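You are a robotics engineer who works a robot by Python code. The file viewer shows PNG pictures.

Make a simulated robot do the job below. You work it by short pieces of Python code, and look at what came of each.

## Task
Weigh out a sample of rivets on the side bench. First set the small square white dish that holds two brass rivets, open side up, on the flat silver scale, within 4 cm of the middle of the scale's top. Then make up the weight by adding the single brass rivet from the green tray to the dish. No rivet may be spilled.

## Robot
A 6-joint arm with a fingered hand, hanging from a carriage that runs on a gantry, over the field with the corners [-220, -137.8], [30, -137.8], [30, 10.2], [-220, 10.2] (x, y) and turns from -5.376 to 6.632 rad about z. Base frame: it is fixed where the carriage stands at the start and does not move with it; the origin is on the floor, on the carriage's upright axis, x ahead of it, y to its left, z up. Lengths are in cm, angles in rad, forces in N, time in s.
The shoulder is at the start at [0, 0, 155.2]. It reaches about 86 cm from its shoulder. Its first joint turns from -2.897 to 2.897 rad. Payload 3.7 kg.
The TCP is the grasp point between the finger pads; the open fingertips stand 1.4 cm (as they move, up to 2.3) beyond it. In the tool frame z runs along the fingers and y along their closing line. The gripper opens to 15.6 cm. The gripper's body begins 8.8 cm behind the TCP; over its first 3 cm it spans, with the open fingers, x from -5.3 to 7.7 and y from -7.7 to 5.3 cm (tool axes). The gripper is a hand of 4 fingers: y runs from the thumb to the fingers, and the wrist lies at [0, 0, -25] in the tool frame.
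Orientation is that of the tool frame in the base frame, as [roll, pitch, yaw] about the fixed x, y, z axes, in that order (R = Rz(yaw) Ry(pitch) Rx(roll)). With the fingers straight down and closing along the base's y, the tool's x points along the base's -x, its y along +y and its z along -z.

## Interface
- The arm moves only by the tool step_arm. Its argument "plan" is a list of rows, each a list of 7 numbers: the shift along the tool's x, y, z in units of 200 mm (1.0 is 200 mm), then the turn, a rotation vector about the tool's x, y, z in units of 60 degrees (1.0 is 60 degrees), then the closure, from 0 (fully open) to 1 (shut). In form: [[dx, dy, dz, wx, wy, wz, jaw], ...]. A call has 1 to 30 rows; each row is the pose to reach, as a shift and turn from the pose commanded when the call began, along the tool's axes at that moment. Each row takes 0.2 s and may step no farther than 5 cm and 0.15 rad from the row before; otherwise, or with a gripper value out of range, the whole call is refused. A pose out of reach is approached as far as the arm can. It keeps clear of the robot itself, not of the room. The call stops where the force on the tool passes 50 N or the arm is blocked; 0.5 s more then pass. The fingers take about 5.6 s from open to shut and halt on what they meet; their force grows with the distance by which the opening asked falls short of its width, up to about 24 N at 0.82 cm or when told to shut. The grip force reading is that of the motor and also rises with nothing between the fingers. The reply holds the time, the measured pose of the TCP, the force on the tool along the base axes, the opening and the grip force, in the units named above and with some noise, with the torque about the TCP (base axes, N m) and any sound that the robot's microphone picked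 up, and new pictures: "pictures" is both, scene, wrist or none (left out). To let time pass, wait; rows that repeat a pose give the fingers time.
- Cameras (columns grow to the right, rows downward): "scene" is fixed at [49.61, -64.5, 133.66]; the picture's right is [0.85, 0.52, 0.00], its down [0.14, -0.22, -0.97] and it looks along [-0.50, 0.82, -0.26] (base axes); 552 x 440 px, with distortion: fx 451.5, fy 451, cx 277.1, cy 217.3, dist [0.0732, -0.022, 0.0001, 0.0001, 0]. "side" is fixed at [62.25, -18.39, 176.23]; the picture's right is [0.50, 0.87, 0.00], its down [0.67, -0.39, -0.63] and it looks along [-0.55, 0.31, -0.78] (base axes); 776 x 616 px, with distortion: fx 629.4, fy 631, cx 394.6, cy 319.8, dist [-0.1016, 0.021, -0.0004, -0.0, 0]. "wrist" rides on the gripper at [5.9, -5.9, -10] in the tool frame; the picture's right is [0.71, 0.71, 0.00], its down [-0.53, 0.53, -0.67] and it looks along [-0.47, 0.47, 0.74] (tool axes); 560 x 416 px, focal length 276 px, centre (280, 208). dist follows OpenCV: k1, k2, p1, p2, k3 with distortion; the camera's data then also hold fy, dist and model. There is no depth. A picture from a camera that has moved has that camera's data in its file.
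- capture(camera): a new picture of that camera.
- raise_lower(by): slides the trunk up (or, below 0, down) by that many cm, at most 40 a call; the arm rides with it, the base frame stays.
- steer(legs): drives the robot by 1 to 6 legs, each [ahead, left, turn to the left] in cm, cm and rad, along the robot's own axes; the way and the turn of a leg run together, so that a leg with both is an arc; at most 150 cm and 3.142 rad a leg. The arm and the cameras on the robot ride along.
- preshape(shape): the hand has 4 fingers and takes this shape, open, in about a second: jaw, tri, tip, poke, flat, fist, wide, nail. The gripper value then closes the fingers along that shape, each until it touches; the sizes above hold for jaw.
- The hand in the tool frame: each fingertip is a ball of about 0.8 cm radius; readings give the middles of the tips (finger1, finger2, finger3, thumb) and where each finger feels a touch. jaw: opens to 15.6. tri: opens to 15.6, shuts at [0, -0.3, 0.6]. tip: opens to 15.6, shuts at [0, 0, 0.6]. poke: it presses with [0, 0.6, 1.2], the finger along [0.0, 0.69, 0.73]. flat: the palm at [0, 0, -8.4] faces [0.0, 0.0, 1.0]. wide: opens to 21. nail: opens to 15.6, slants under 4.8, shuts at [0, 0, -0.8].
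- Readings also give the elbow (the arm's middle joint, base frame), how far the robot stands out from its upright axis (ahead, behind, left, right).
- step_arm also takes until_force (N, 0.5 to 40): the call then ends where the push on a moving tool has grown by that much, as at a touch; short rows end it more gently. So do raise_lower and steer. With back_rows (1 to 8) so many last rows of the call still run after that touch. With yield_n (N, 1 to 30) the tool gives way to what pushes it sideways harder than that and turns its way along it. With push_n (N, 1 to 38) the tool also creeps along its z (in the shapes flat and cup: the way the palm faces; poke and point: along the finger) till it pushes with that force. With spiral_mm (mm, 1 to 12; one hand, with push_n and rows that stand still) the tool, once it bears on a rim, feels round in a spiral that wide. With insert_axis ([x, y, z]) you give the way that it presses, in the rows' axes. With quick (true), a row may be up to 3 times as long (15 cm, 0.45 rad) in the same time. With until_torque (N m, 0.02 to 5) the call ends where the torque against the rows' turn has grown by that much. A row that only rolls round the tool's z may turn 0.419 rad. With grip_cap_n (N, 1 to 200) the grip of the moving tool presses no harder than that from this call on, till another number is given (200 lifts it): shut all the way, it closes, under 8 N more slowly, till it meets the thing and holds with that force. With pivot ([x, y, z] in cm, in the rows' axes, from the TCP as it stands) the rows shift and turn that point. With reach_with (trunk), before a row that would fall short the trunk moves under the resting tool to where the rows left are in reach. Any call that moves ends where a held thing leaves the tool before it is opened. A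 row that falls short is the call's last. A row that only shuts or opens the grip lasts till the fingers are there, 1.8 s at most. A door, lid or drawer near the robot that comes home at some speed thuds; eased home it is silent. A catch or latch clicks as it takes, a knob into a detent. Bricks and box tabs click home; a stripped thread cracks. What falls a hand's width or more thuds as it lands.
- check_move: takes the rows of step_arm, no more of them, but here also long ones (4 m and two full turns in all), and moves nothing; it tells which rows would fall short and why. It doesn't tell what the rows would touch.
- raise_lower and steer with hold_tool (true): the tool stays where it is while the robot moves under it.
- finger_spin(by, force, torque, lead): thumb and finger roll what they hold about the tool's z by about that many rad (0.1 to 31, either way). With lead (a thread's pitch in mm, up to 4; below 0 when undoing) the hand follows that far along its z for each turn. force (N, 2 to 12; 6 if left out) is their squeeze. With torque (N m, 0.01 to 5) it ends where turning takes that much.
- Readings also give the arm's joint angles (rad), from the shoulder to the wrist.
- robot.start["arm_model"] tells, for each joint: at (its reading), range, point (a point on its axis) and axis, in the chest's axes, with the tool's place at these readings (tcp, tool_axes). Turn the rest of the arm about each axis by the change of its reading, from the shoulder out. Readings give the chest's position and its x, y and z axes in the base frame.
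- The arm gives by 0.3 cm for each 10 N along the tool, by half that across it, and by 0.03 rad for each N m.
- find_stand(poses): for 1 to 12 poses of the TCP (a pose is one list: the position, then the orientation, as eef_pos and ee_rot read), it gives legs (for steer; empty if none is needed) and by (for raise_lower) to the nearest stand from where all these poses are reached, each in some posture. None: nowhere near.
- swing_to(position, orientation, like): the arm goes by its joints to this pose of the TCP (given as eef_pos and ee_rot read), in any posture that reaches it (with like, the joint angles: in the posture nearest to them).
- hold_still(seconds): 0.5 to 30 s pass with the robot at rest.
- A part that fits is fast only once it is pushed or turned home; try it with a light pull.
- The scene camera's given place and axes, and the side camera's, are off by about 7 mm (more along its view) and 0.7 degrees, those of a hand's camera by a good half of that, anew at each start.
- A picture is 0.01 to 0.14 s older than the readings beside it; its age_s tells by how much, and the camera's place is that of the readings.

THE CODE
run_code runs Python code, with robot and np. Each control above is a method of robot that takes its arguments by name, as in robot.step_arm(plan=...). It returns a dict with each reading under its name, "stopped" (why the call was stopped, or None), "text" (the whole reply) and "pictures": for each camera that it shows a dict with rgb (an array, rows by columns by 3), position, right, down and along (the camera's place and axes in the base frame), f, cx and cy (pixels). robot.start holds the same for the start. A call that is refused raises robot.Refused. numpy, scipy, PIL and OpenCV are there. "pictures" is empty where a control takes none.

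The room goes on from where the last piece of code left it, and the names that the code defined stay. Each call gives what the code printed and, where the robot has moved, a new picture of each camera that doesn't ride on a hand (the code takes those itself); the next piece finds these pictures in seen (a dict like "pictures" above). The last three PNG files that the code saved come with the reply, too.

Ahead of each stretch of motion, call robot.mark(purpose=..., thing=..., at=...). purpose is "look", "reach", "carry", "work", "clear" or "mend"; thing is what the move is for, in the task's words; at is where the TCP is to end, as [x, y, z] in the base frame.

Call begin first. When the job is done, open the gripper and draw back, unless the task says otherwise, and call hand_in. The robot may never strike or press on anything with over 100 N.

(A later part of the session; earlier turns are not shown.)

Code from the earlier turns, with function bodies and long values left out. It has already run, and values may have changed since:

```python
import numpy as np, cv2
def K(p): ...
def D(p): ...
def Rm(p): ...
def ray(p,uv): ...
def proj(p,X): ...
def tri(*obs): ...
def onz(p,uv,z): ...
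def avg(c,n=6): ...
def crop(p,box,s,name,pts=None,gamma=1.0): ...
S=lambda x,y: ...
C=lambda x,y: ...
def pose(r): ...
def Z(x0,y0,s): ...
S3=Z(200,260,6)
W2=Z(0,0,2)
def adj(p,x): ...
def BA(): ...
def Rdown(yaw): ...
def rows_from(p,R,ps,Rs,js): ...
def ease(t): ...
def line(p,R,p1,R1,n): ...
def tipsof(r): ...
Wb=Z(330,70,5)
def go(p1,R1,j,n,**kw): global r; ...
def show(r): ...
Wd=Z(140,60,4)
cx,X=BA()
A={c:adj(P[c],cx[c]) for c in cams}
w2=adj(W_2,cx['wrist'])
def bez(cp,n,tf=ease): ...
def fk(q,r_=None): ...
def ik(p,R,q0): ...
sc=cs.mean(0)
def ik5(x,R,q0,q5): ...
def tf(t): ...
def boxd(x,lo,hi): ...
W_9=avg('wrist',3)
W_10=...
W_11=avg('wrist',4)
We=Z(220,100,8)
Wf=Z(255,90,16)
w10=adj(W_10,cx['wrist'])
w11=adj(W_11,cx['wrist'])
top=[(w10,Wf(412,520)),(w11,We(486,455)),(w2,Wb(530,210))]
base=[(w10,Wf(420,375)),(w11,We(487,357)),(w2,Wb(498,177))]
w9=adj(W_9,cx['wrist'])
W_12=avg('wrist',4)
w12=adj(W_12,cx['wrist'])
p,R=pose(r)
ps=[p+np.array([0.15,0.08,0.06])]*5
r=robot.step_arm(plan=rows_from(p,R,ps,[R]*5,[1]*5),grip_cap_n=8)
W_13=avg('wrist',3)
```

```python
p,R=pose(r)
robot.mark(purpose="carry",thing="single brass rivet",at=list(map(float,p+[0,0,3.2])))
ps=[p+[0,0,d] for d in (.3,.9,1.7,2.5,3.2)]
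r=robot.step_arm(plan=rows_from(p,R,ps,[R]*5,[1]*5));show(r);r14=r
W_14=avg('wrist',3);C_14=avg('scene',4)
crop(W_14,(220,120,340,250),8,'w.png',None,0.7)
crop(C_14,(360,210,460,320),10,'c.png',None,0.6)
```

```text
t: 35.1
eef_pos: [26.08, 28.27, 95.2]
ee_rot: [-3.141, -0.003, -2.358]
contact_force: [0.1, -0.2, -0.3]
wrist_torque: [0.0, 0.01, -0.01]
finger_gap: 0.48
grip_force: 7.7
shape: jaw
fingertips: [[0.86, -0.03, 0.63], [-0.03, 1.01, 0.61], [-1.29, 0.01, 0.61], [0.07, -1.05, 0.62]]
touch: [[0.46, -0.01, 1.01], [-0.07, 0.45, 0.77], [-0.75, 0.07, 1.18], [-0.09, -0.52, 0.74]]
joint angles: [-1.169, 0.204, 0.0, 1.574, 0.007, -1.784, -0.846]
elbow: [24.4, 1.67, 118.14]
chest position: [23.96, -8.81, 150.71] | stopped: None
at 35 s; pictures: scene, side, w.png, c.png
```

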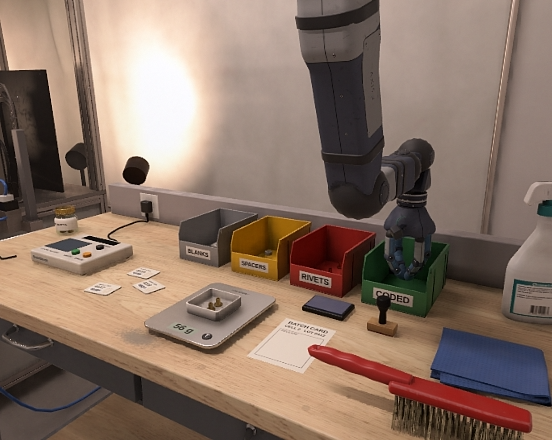

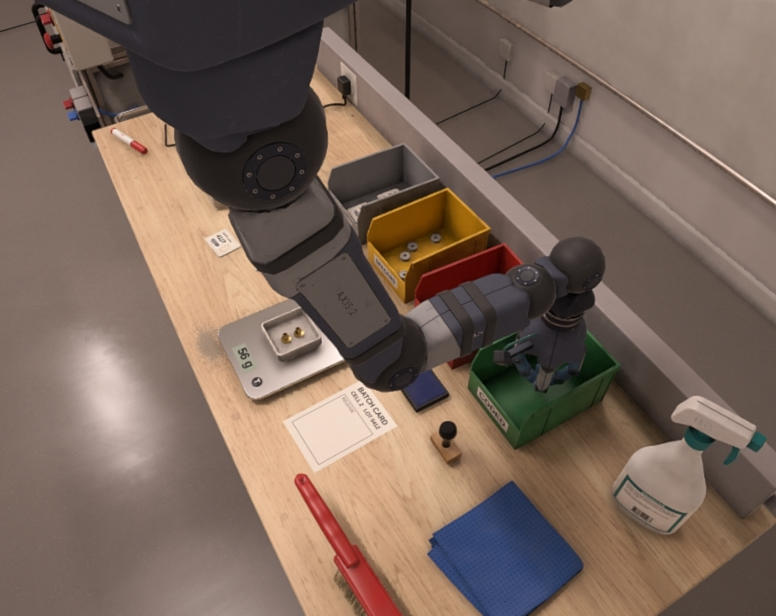

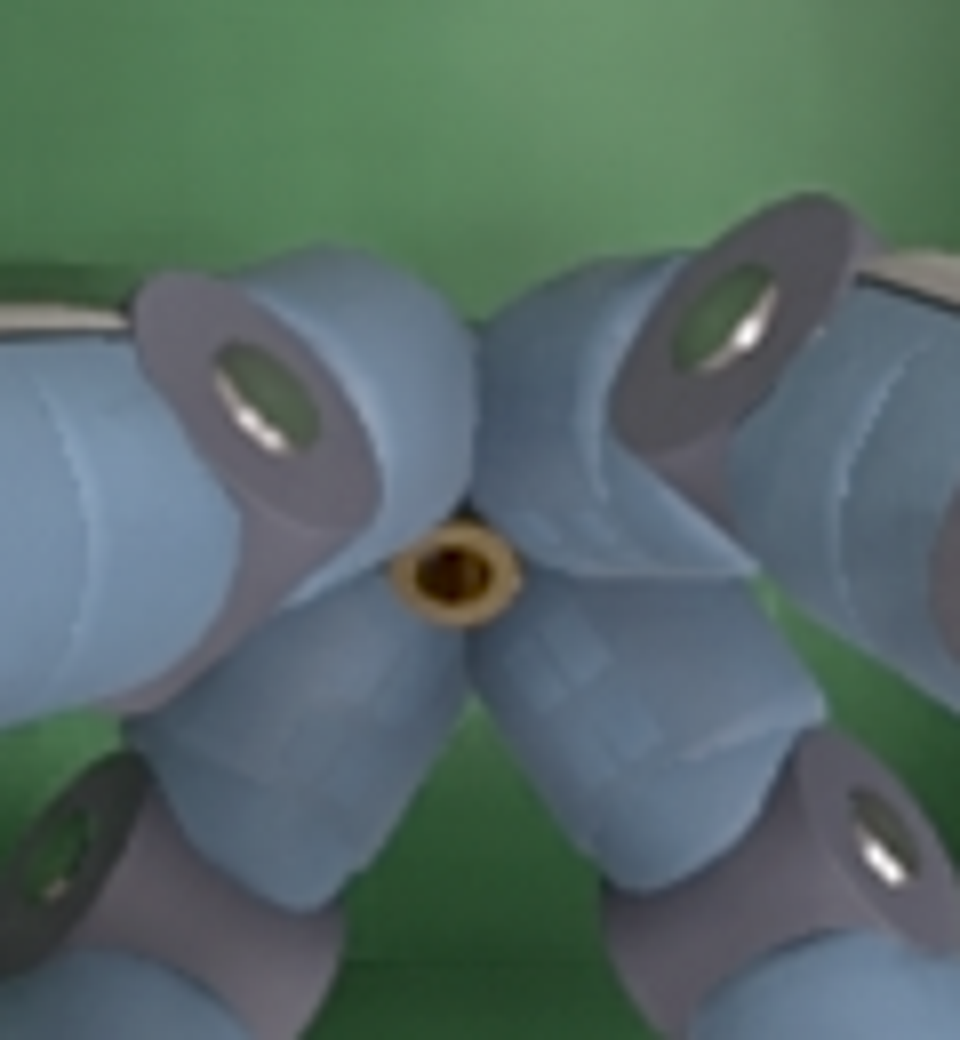

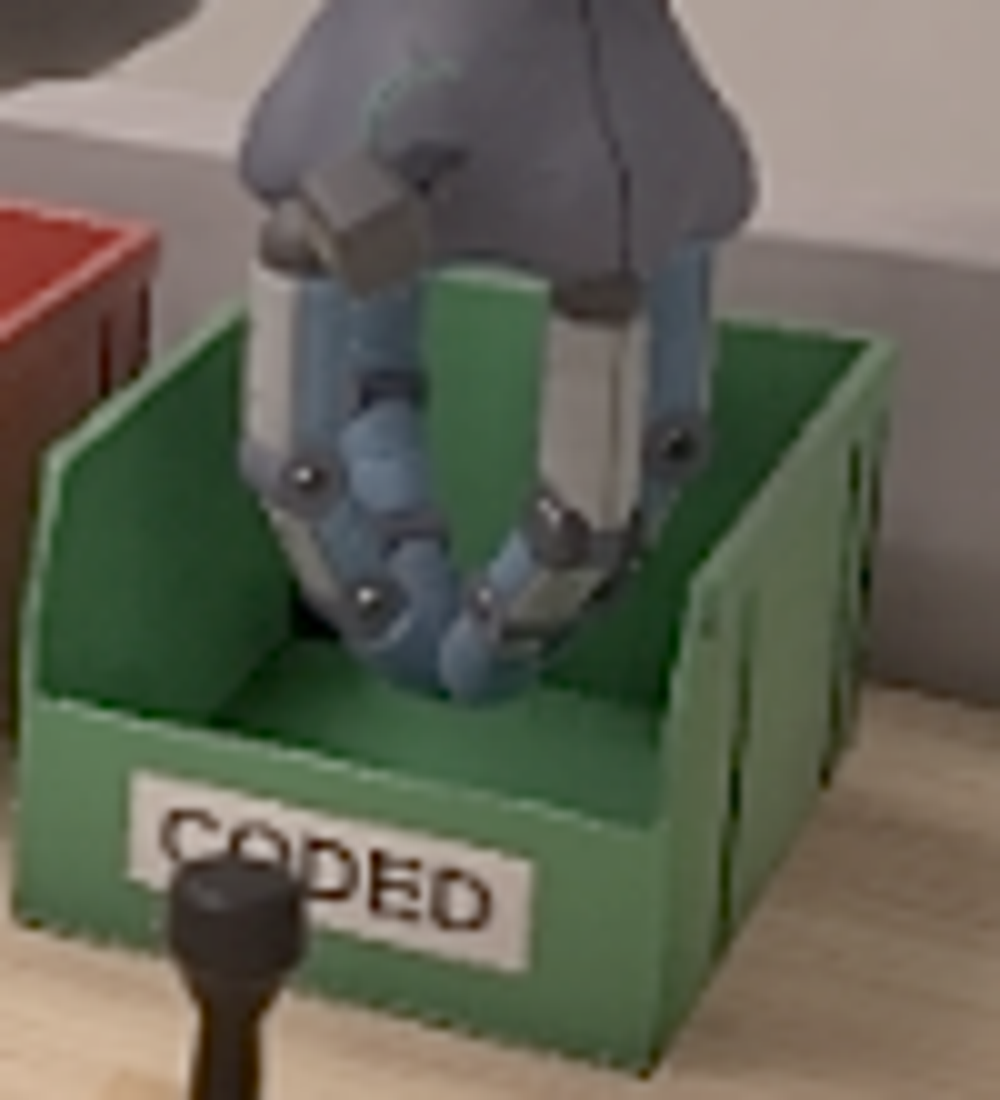

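```python
p,R=pose(r)
end=np.array([-1.2,-1.72,96.2])
ps=bez([p,[26,27,98.8],[25.3,19,99.3],[19,11.5,99.0],[6,3,99],end+[.5,.3,2.3],end],20)
hand=np.array([[a*s,b*s,z] for a in(-1,1) for b in(-1,1) for s,z in[(.8,-.6),(1.9,.6),(3.3,3.5)]])
print([round(float(min(boxd(x+hand,[19.1,19.4,90],[19.7,37.4,99.9]).min(),boxd(x+hand,[4,19.4,90],[18,37.4,99.9]).min(),boxd(x+hand,[19.1,19.4,90],[32.6,20,95]).min(),boxd(x+hand,[25.4,8.8,90],[28.4,11.8,97.6]).min())-.9),1) for x in ps])
plan=rows_from(p,R,ps,[R]*len(ps),[1]*len(ps))
ck=robot.check_move(plan=plan)['text'];print(ck[:200])
mc=min(min(boxd(x+hand,[4,19.4,90],[19.7,37.4,99.9]).min(),boxd(x+hand,[25.4,8.8,90],[28.4,11.8,97.6]).min())-.9 for x in ps)
if ck.startswith('every') and mc>1.2:
    robot.mark(purpose="carry",thing="single brass rivet",at=list(map(float,end)))
    r=robot.step_arm(plan=plan);show(r);r15=r
    W_15=avg('wrist',3);C_15=avg('scene',4)
    crop(W_15,(140,60,420,320),4,'w.png',None,0.8)
    crop(C_15,(165,250,265,335),12,'c.png',proj(A['scene'],tipsof(r)),0.7)
```

```text
[2.2, 2.1, 2.2, 2.5, 2.5, 2.1, 0.9, 1.7, 3.5, 5.4, 7.2, 9.0, 10.7, 12.3, 13.8, 15.0, 16.0, 16.6, 17.0, 17.0]
every row is in reach
fingertips at the last pose, as now bent (base frame): [[-1.9, -2.4, 95.4], [-2.0, -1.1, 95.4], [-0.4, -0.9, 95.4], [-0.5, -2.6, 95.4]]
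at 35 s; pictures: scene, side
```

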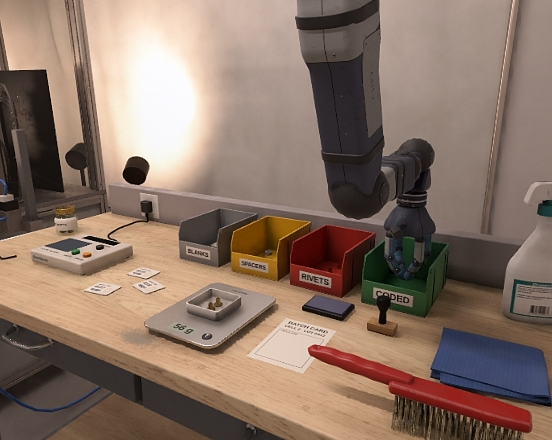

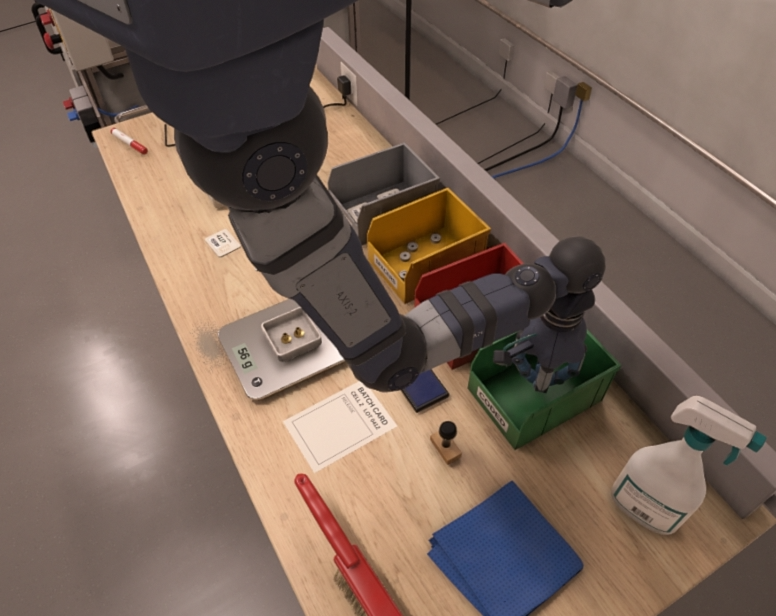

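```python
cp=[p,[26.1,27,98.8],[26.2,18.5,99.5],[20.5,11,99.3],[6,3,99],end+[.5,.3,2.3],end]
ps=bez(cp,20);fine=bez(cp,150)
m1=min(boxd(x+hand,[4,19.4,90],[19.7,37.4,99.9]).min() for x in fine)-.9
m2=min(boxd(x+hand,[25.4,8.8,90],[28.4,11.8,97.4]).min() for x in fine)-.9
plan=rows_from(p,R,ps,[R]*len(ps),[1]*len(ps))
ck=robot.check_move(plan=plan)['text'];print(m1,m2,ck[:200])
if ck.startswith('every') and min(m1,m2)>1.2:
    robot.mark(purpose="carry",thing="single brass rivet",at=list(map(float,end)))
    r=robot.step_arm(plan=plan);show(r);r15=r
    W_15=avg('wrist',3);C_15=avg('scene',4)
    crop(W_15,(140,60,420,320),4,'w.png',None,0.8)
    crop(C_15,(165,250,265,335),12,'c.png',proj(A['scene'],tipsof(r)),0.7)
```

```text
1.7647533575827374 1.8784990922169031 every row is in reach
fingertips at the last pose, as now bent (base frame): [[-1.9, -2.4, 95.4], [-2.0, -1.1, 95.4], [-0.4, -0.9, 95.4], [-0.5, -2.6, 95.4]]
t: 39.5
eef_pos: [-1.26, -1.85, 95.93]
ee_rot: [3.141, -0.001, -2.355]
contact_force: [-0.4, -0.7, 0.1]
wrist_torque: [0.0, 0.02, 0.01]
finger_gap: 0.58
grip_force: 8.2
shape: jaw
fingertips: [[0.86, -0.03, 0.63], [-0.03, 1.01, 0.61], [-1.29, 0.01, 0.61], [0.07, -1.05, 0.62]]
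touch: [[0.45, -0.01, 1.14], [-0.15, 0.48, 0.56], [-0.78, -0.04, 1.04], [-0.03, -0.51, 0.62]]
joint angles: [-2.525, -0.112, 0.0, 1.983, 0.0, -1.871, 0.517]
elbow: [24.12, -8.54, 116.64]
chest position: [23.95, -8.81, 150.71] | stopped: None
at 40 s; pictures: scene, side, w.png, c.png
```

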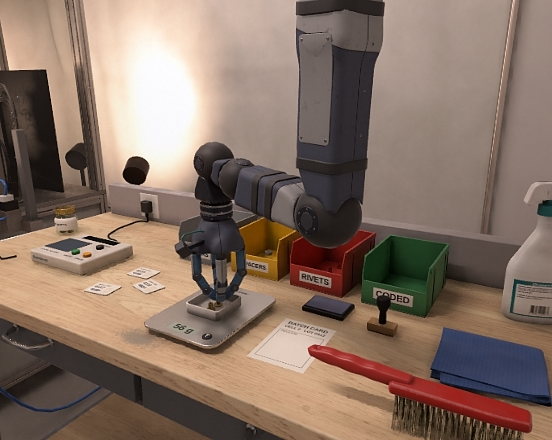

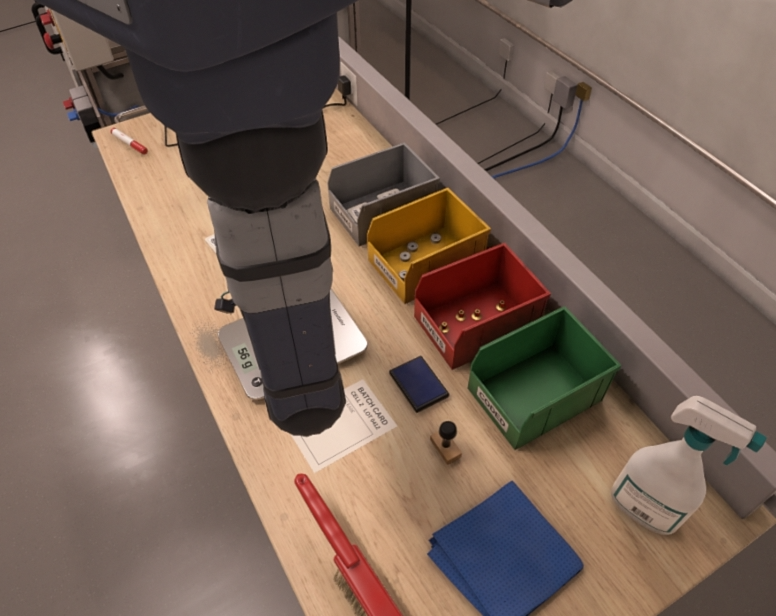

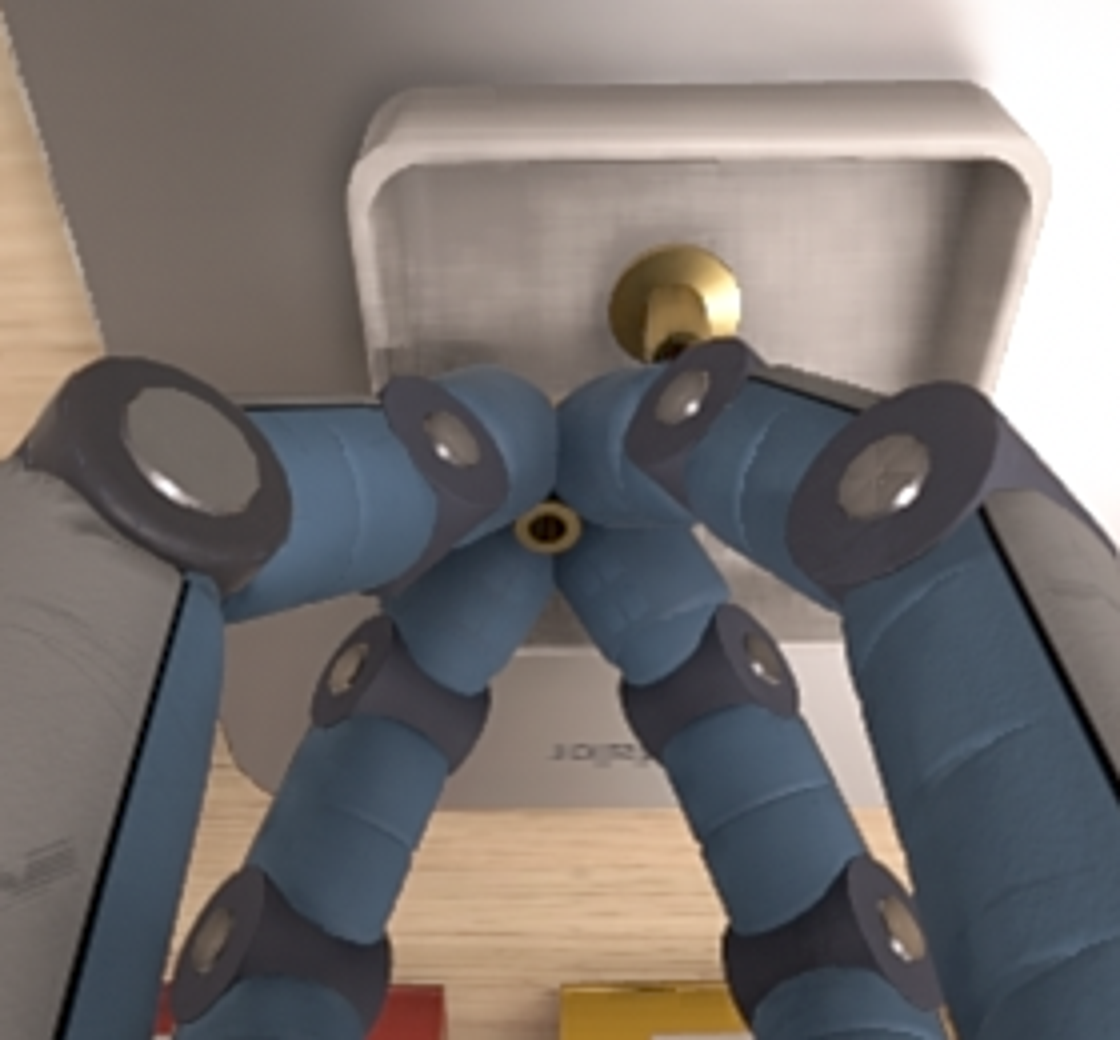

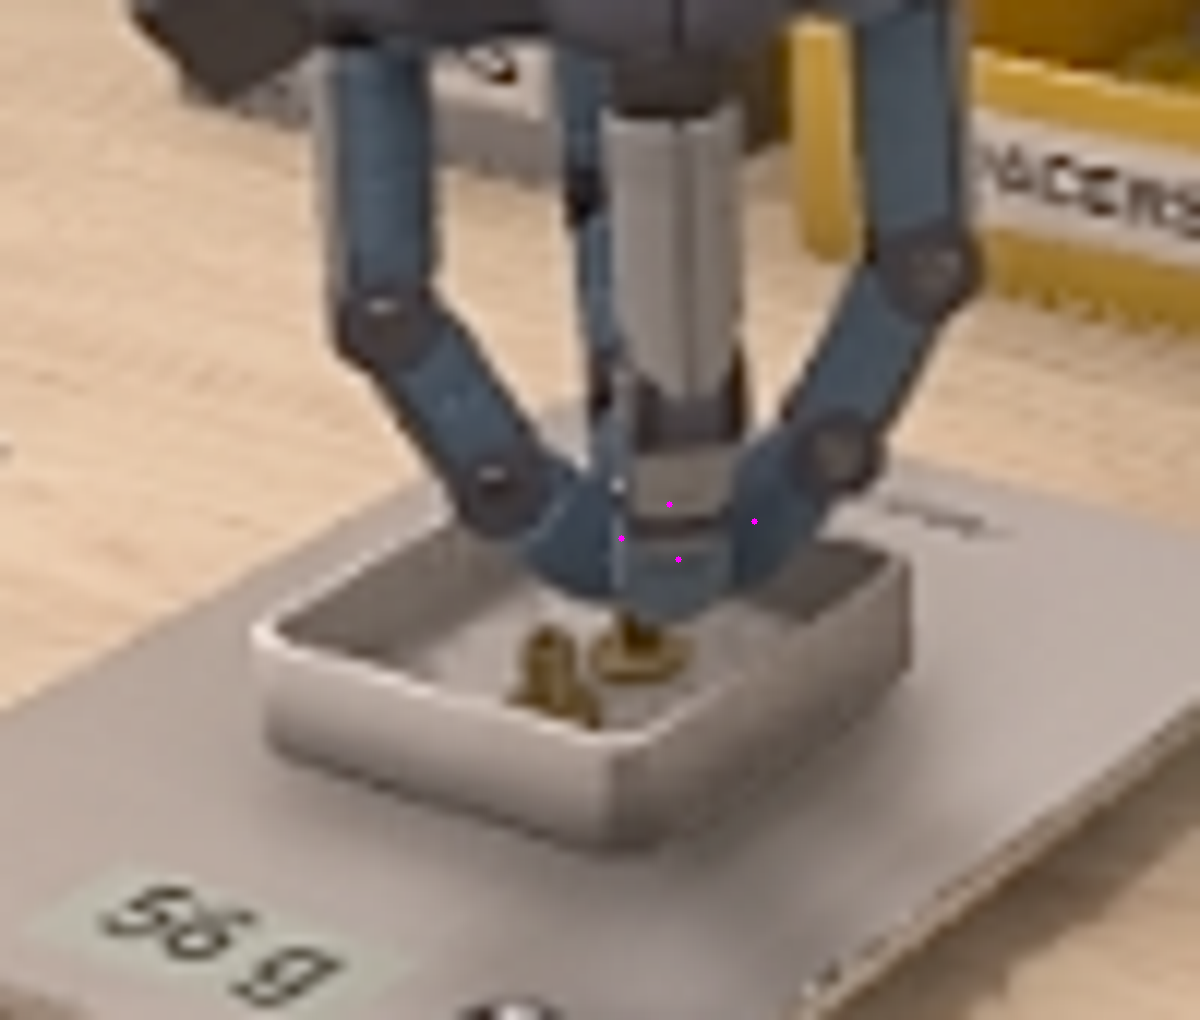

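```python
w=adj(W_15,cx['wrist']);p,R=pose(r)
print('tcp',p,'cam',w['position'])
print('held',onz(w,Wd(548,528),p[2]-.15))
print('rivA flange',onz(w,Wd(675,305),92.15),'top',onz(w,Wd(675,350),93.55))
print('inner wall',onz(w,Wd(370,230),93.95),onz(w,Wd(385,360),93.95),'front',onz(w,Wd(700,161),93.95),'back',onz(w,Wd(570,642),93.95))
```

```text
tcp [-1.26 -1.85 95.93] cam [ -1.27083873  -9.96938453 105.85835461]
held [-1.13236355 -1.94812534 95.78      ]
rivA flange [-2.83264426 -2.89949887 92.15      ] top [-2.714805  -3.0089873 93.55     ]
inner wall [ 0.84473705 -4.7463798  93.95      ] [ 0.85344879 -3.10530065 93.95      ] front [-2.78138701 -5.50820451 93.95      ] back [-1.41965189  1.7030847  93.95      ]
at 40 s; pictures: none, as the robot has not moved
```

```python
robot.mark(purpose="carry",thing="single brass rivet",at=[-1.24,-1.68,95.05])
go([-1.24,-1.68,95.05],R,1,4,until_force=2.5)
p,R=pose(r)
if p[2]<95.5:
    robot.mark(purpose="clear",thing="single brass rivet",at=list(map(float,p)))
    r=robot.step_arm(plan=[[0,0,0,0,0,0,.89]]);show(r)
W_16=avg('wrist',3);C_16=avg('scene',4)
crop(W_16,(140,0,420,320),4,'w.png',None,0.8)
crop(C_16,(165,250,265,340),12,'c.png',None,0.7)
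```

```text
t: 40.6
eef_pos: [-1.21, -1.75, 95.21]
ee_rot: [3.141, -0.003, -2.355]
contact_force: [-0.2, -0.2, 0.0]
wrist_torque: [0.0, 0.02, -0.02]
finger_gap: 0.58
grip_force: 7.5
shape: jaw
fingertips: [[0.86, -0.03, 0.63], [-0.03, 1.01, 0.61], [-1.29, 0.01, 0.61], [0.07, -1.05, 0.62]]
touch: [[0.46, -0.04, 1.11], [-0.08, 0.34, 0.61], [-0.81, -0.05, 1.09], [-0.1, -0.44, 0.6]]
joint angles: [-2.52, -0.115, 0.0, 1.953, 0.003, -1.838, 0.51]
elbow: [24.31, -8.58, 116.42]
chest position: [23.96, -8.81, 150.71] | stopped: None
t: 41.8
eef_pos: [-1.21, -1.75, 95.23]
ee_rot: [3.141, -0.003, -2.355]
contact_force: [1.0, 0.6, 0.2]
mean force: [-0.04, -0.15, -0.22]
wrist_torque: [0.02, -0.02, -0.03]
finger_gap: 1.67
grip_force: 0.1
shape: jaw
fingertips: [[1.39, 0.03, 0.61], [0.0, 1.65, 0.58], [-1.58, -0.02, 0.54], [-0.02, -1.61, 0.56]]
touch: [[1.5, 0.48, 1.43], -, -, -]
joint angles: [-2.52, -0.115, 0.0, 1.955, 0.002, -1.838, 0.51]
elbow: [24.31, -8.58, 116.42]
chest position: [23.95, -8.81, 150.71] | stopped: None
at 42 s; pictures: scene, side, w.png, c.png
```

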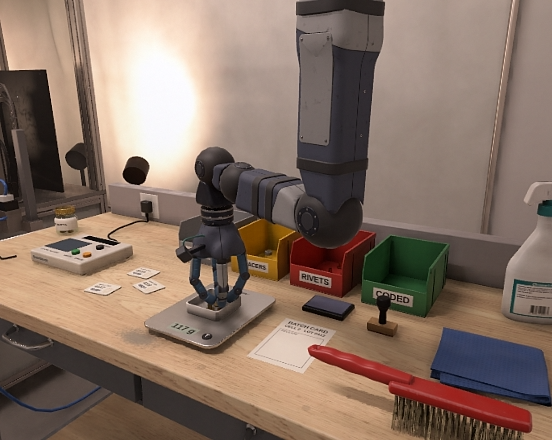

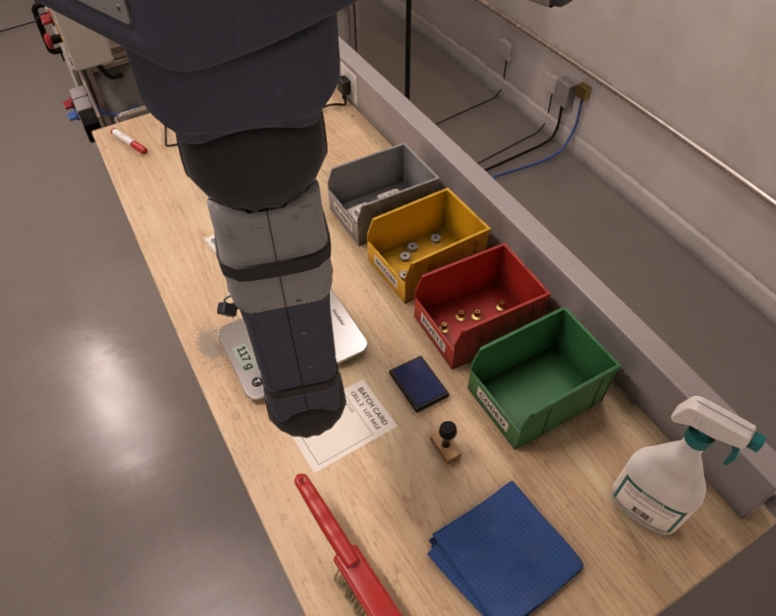

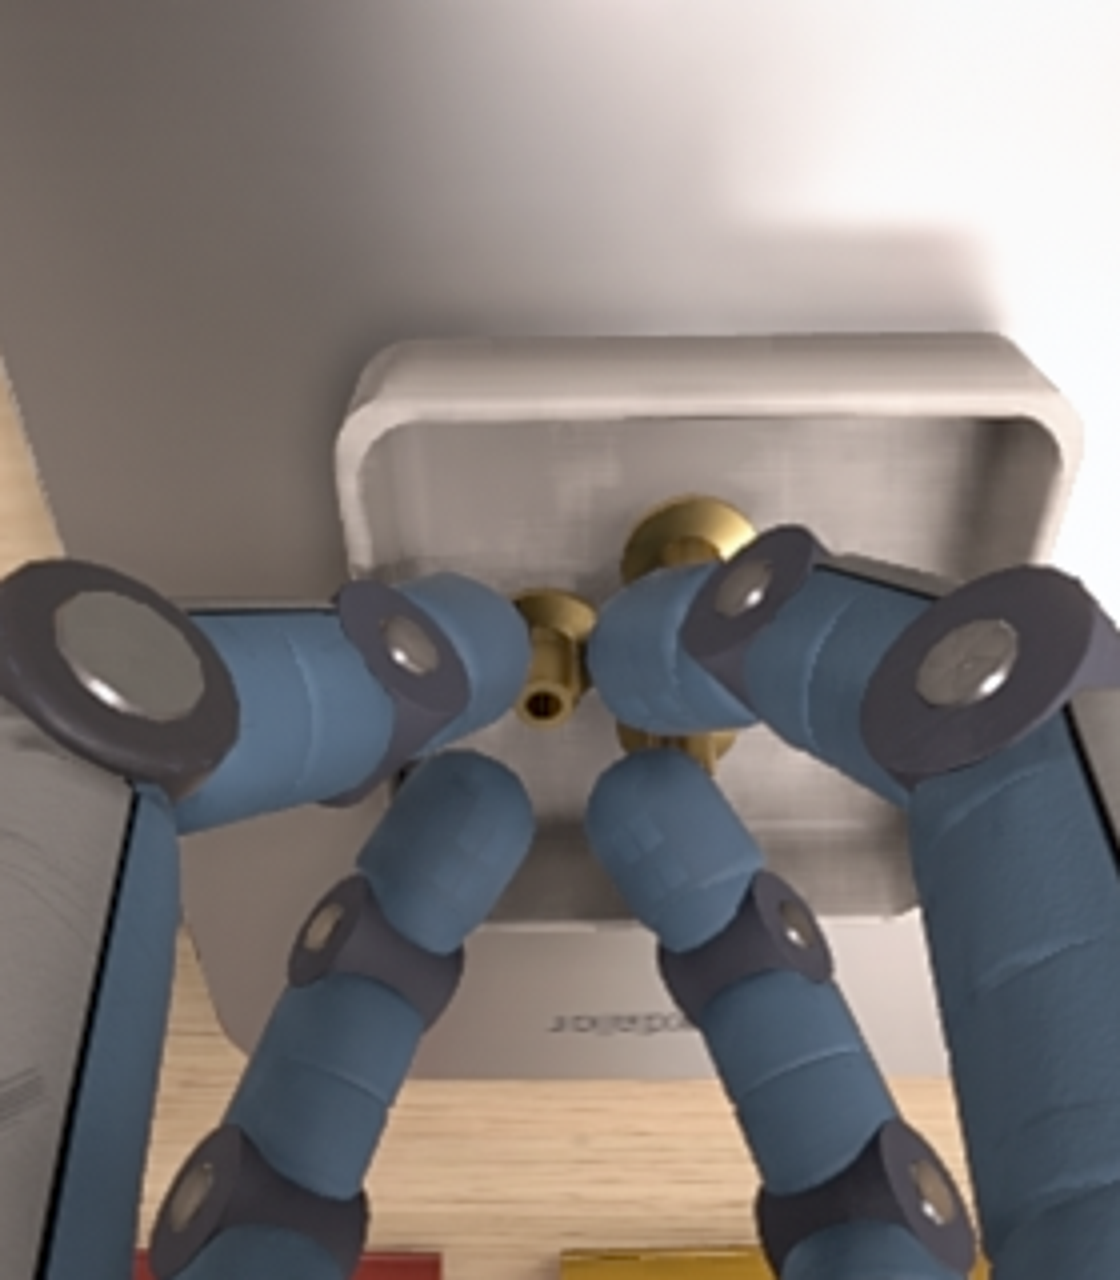

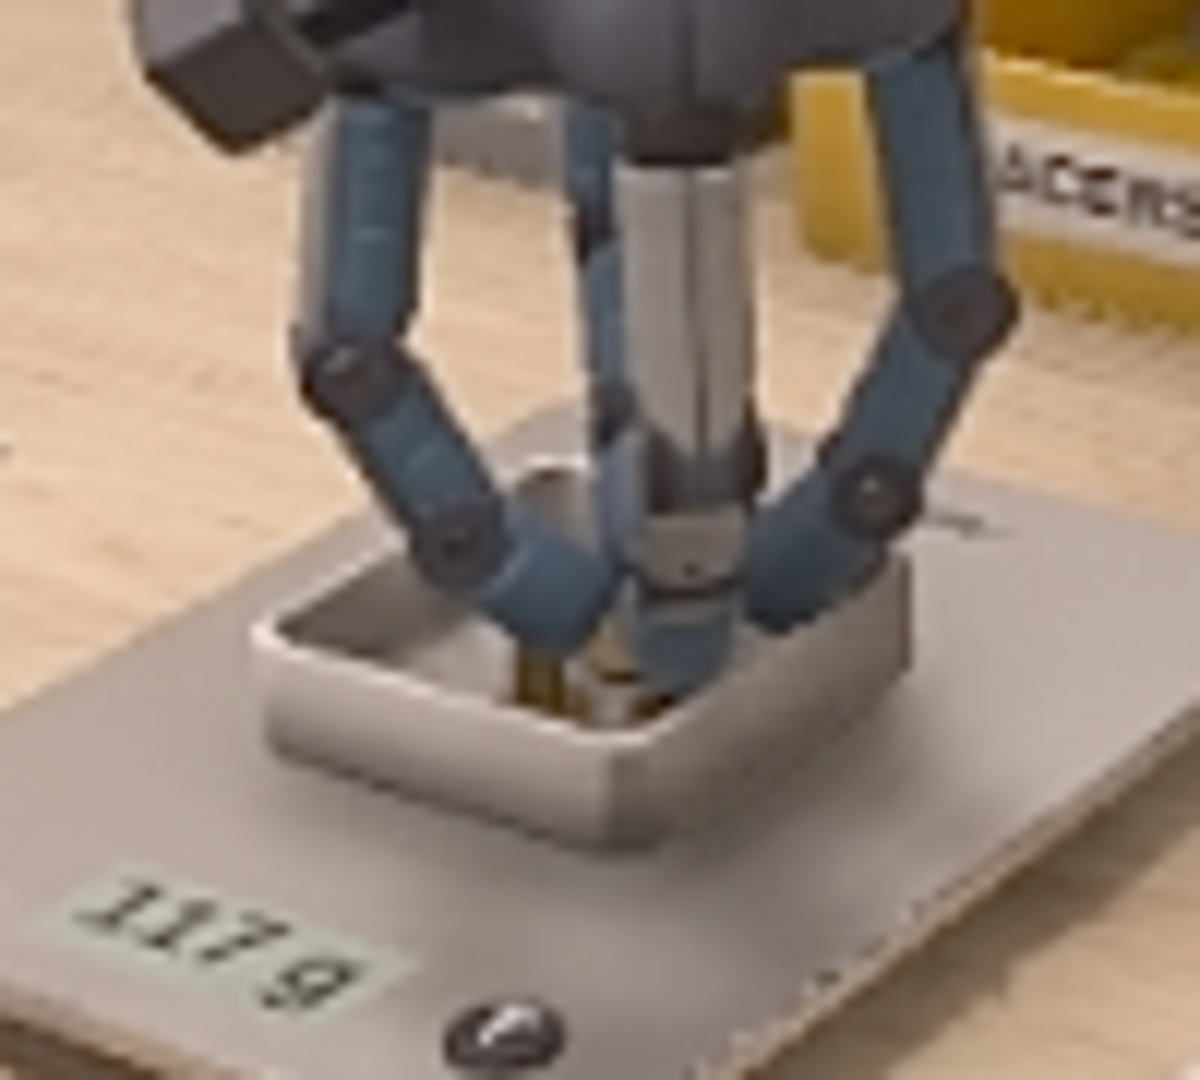

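```python
p,R=pose(r)
robot.mark(purpose="clear",thing="dish with the three rivets",at=list(map(float,p+[0,0,14])))
ps=[p+[0,0,d] for d in (.4,1.1,2.0,2.8,3.5,4.0)]
r=robot.step_arm(plan=rows_from(p,R,ps,[R]*6,[.89,.89,.85,.75,.65,.65]));show(r)
r=robot.raise_lower(by=10);show(r)
W_17=avg('wrist',3);C_17=avg('scene',4)
crop(W_17,(0,0,560,416),2,'w.png',proj(adj(W_17,cx['wrist']),[sc+[0,0,.4]]),0.9)
crop(C_17,(130,220,300,370),7,'c.png',None,0.8)
```

```text
t: 43.7
eef_pos: [-1.28, -1.59, 99.21]
ee_rot: [3.139, -0.003, -2.355]
contact_force: [-0.3, 0.0, 0.0]
wrist_torque: [0.03, -0.02, 0.01]
finger_gap: 5.39
grip_force: 0.0
shape: jaw
fingertips: [[3.36, -0.02, 0.6], [-0.04, 3.48, 0.62], [-3.39, 0.03, 0.61], [0.03, -3.46, 0.55]]
joint angles: [-2.519, -0.089, 0.0, 2.08, 0.002, -1.99, 0.508]
elbow: [23.45, -8.42, 116.62]
chest position: [23.95, -8.81, 150.71] | stopped: None
t: 45.4
eef_pos: [-1.22, -1.59, 108.99]
ee_rot: [3.141, -0.003, -2.355]
contact_force: [0.2, 0.1, 0.1]
wrist_torque: [-0.02, -0.01, 0.02]
finger_gap: 5.48
grip_force: 0.1
shape: jaw
fingertips: [[3.55, 0.0, 0.61], [-0.04, 3.48, 0.62], [-3.46, 0.03, 0.64], [0.03, -3.46, 0.55]]
joint angles: [-2.519, -0.091, 0.0, 2.079, 0.002, -1.988, 0.508]
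elbow: [23.44, -8.68, 126.38]
chest position: [23.96, -8.58, 160.67] | stopped: None
at 45 s; pictures: scene, side, w.png, c.png
```

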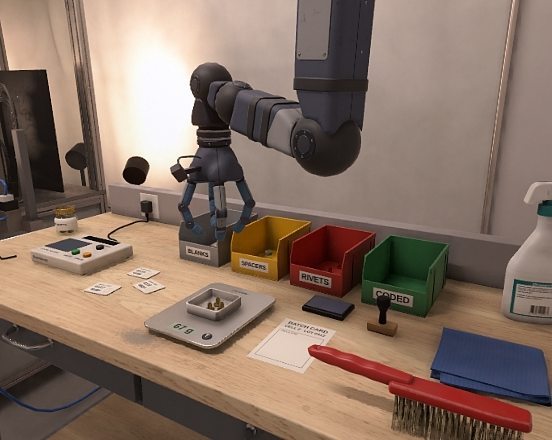

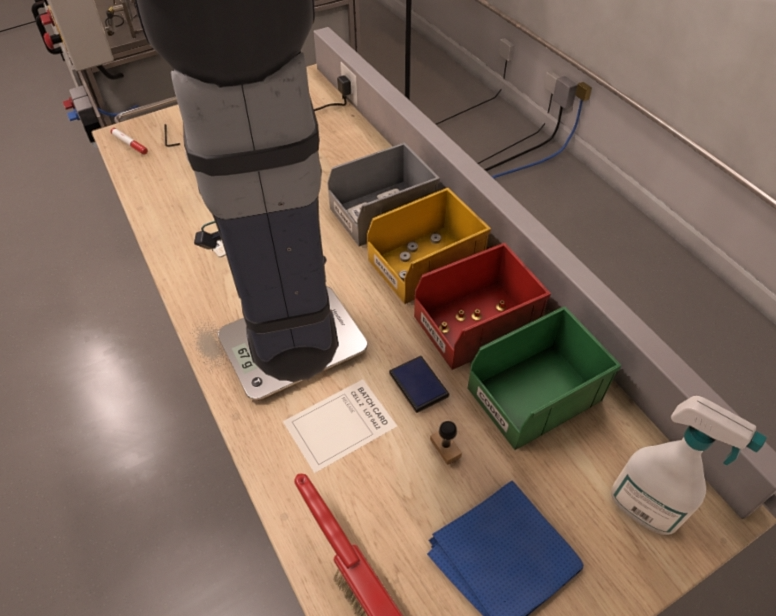

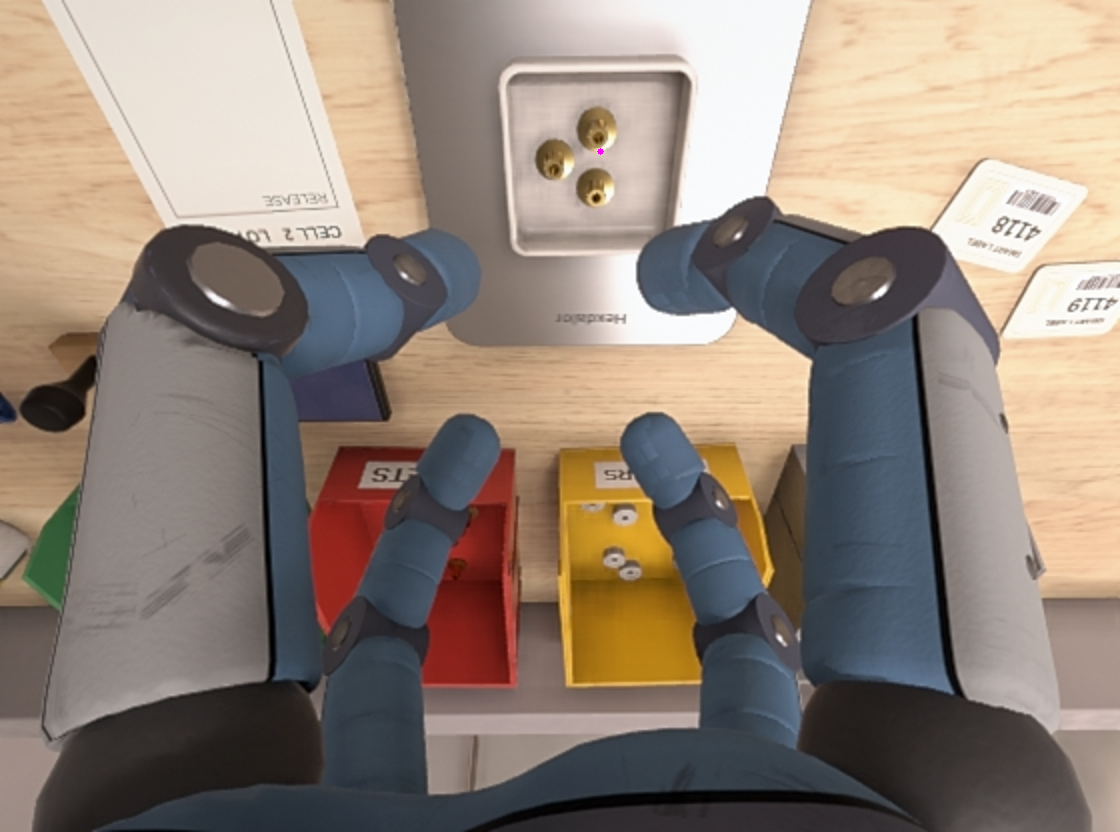

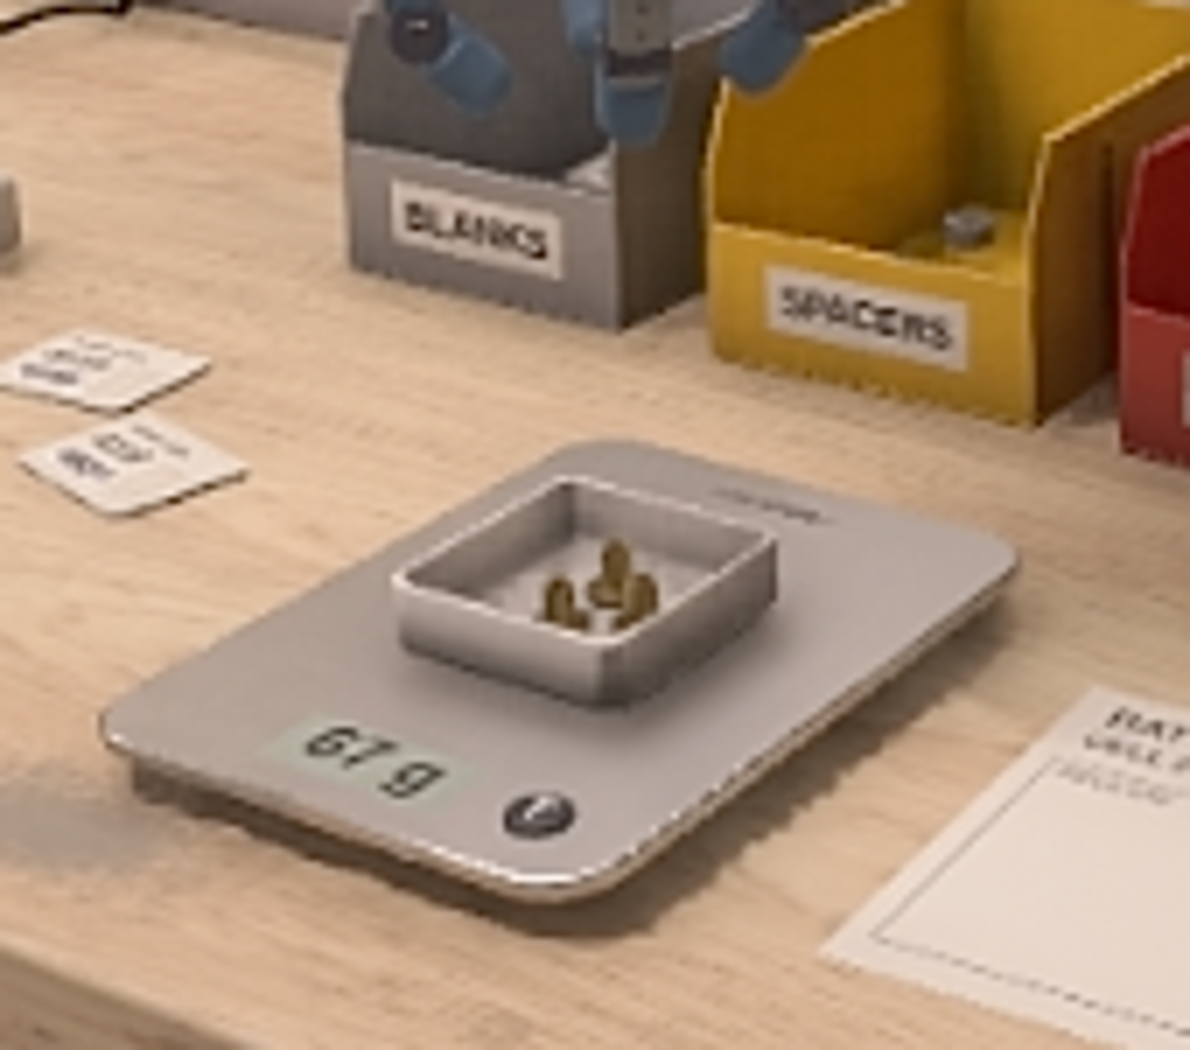

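Request:
hand_in()

```text
Handed in.
```

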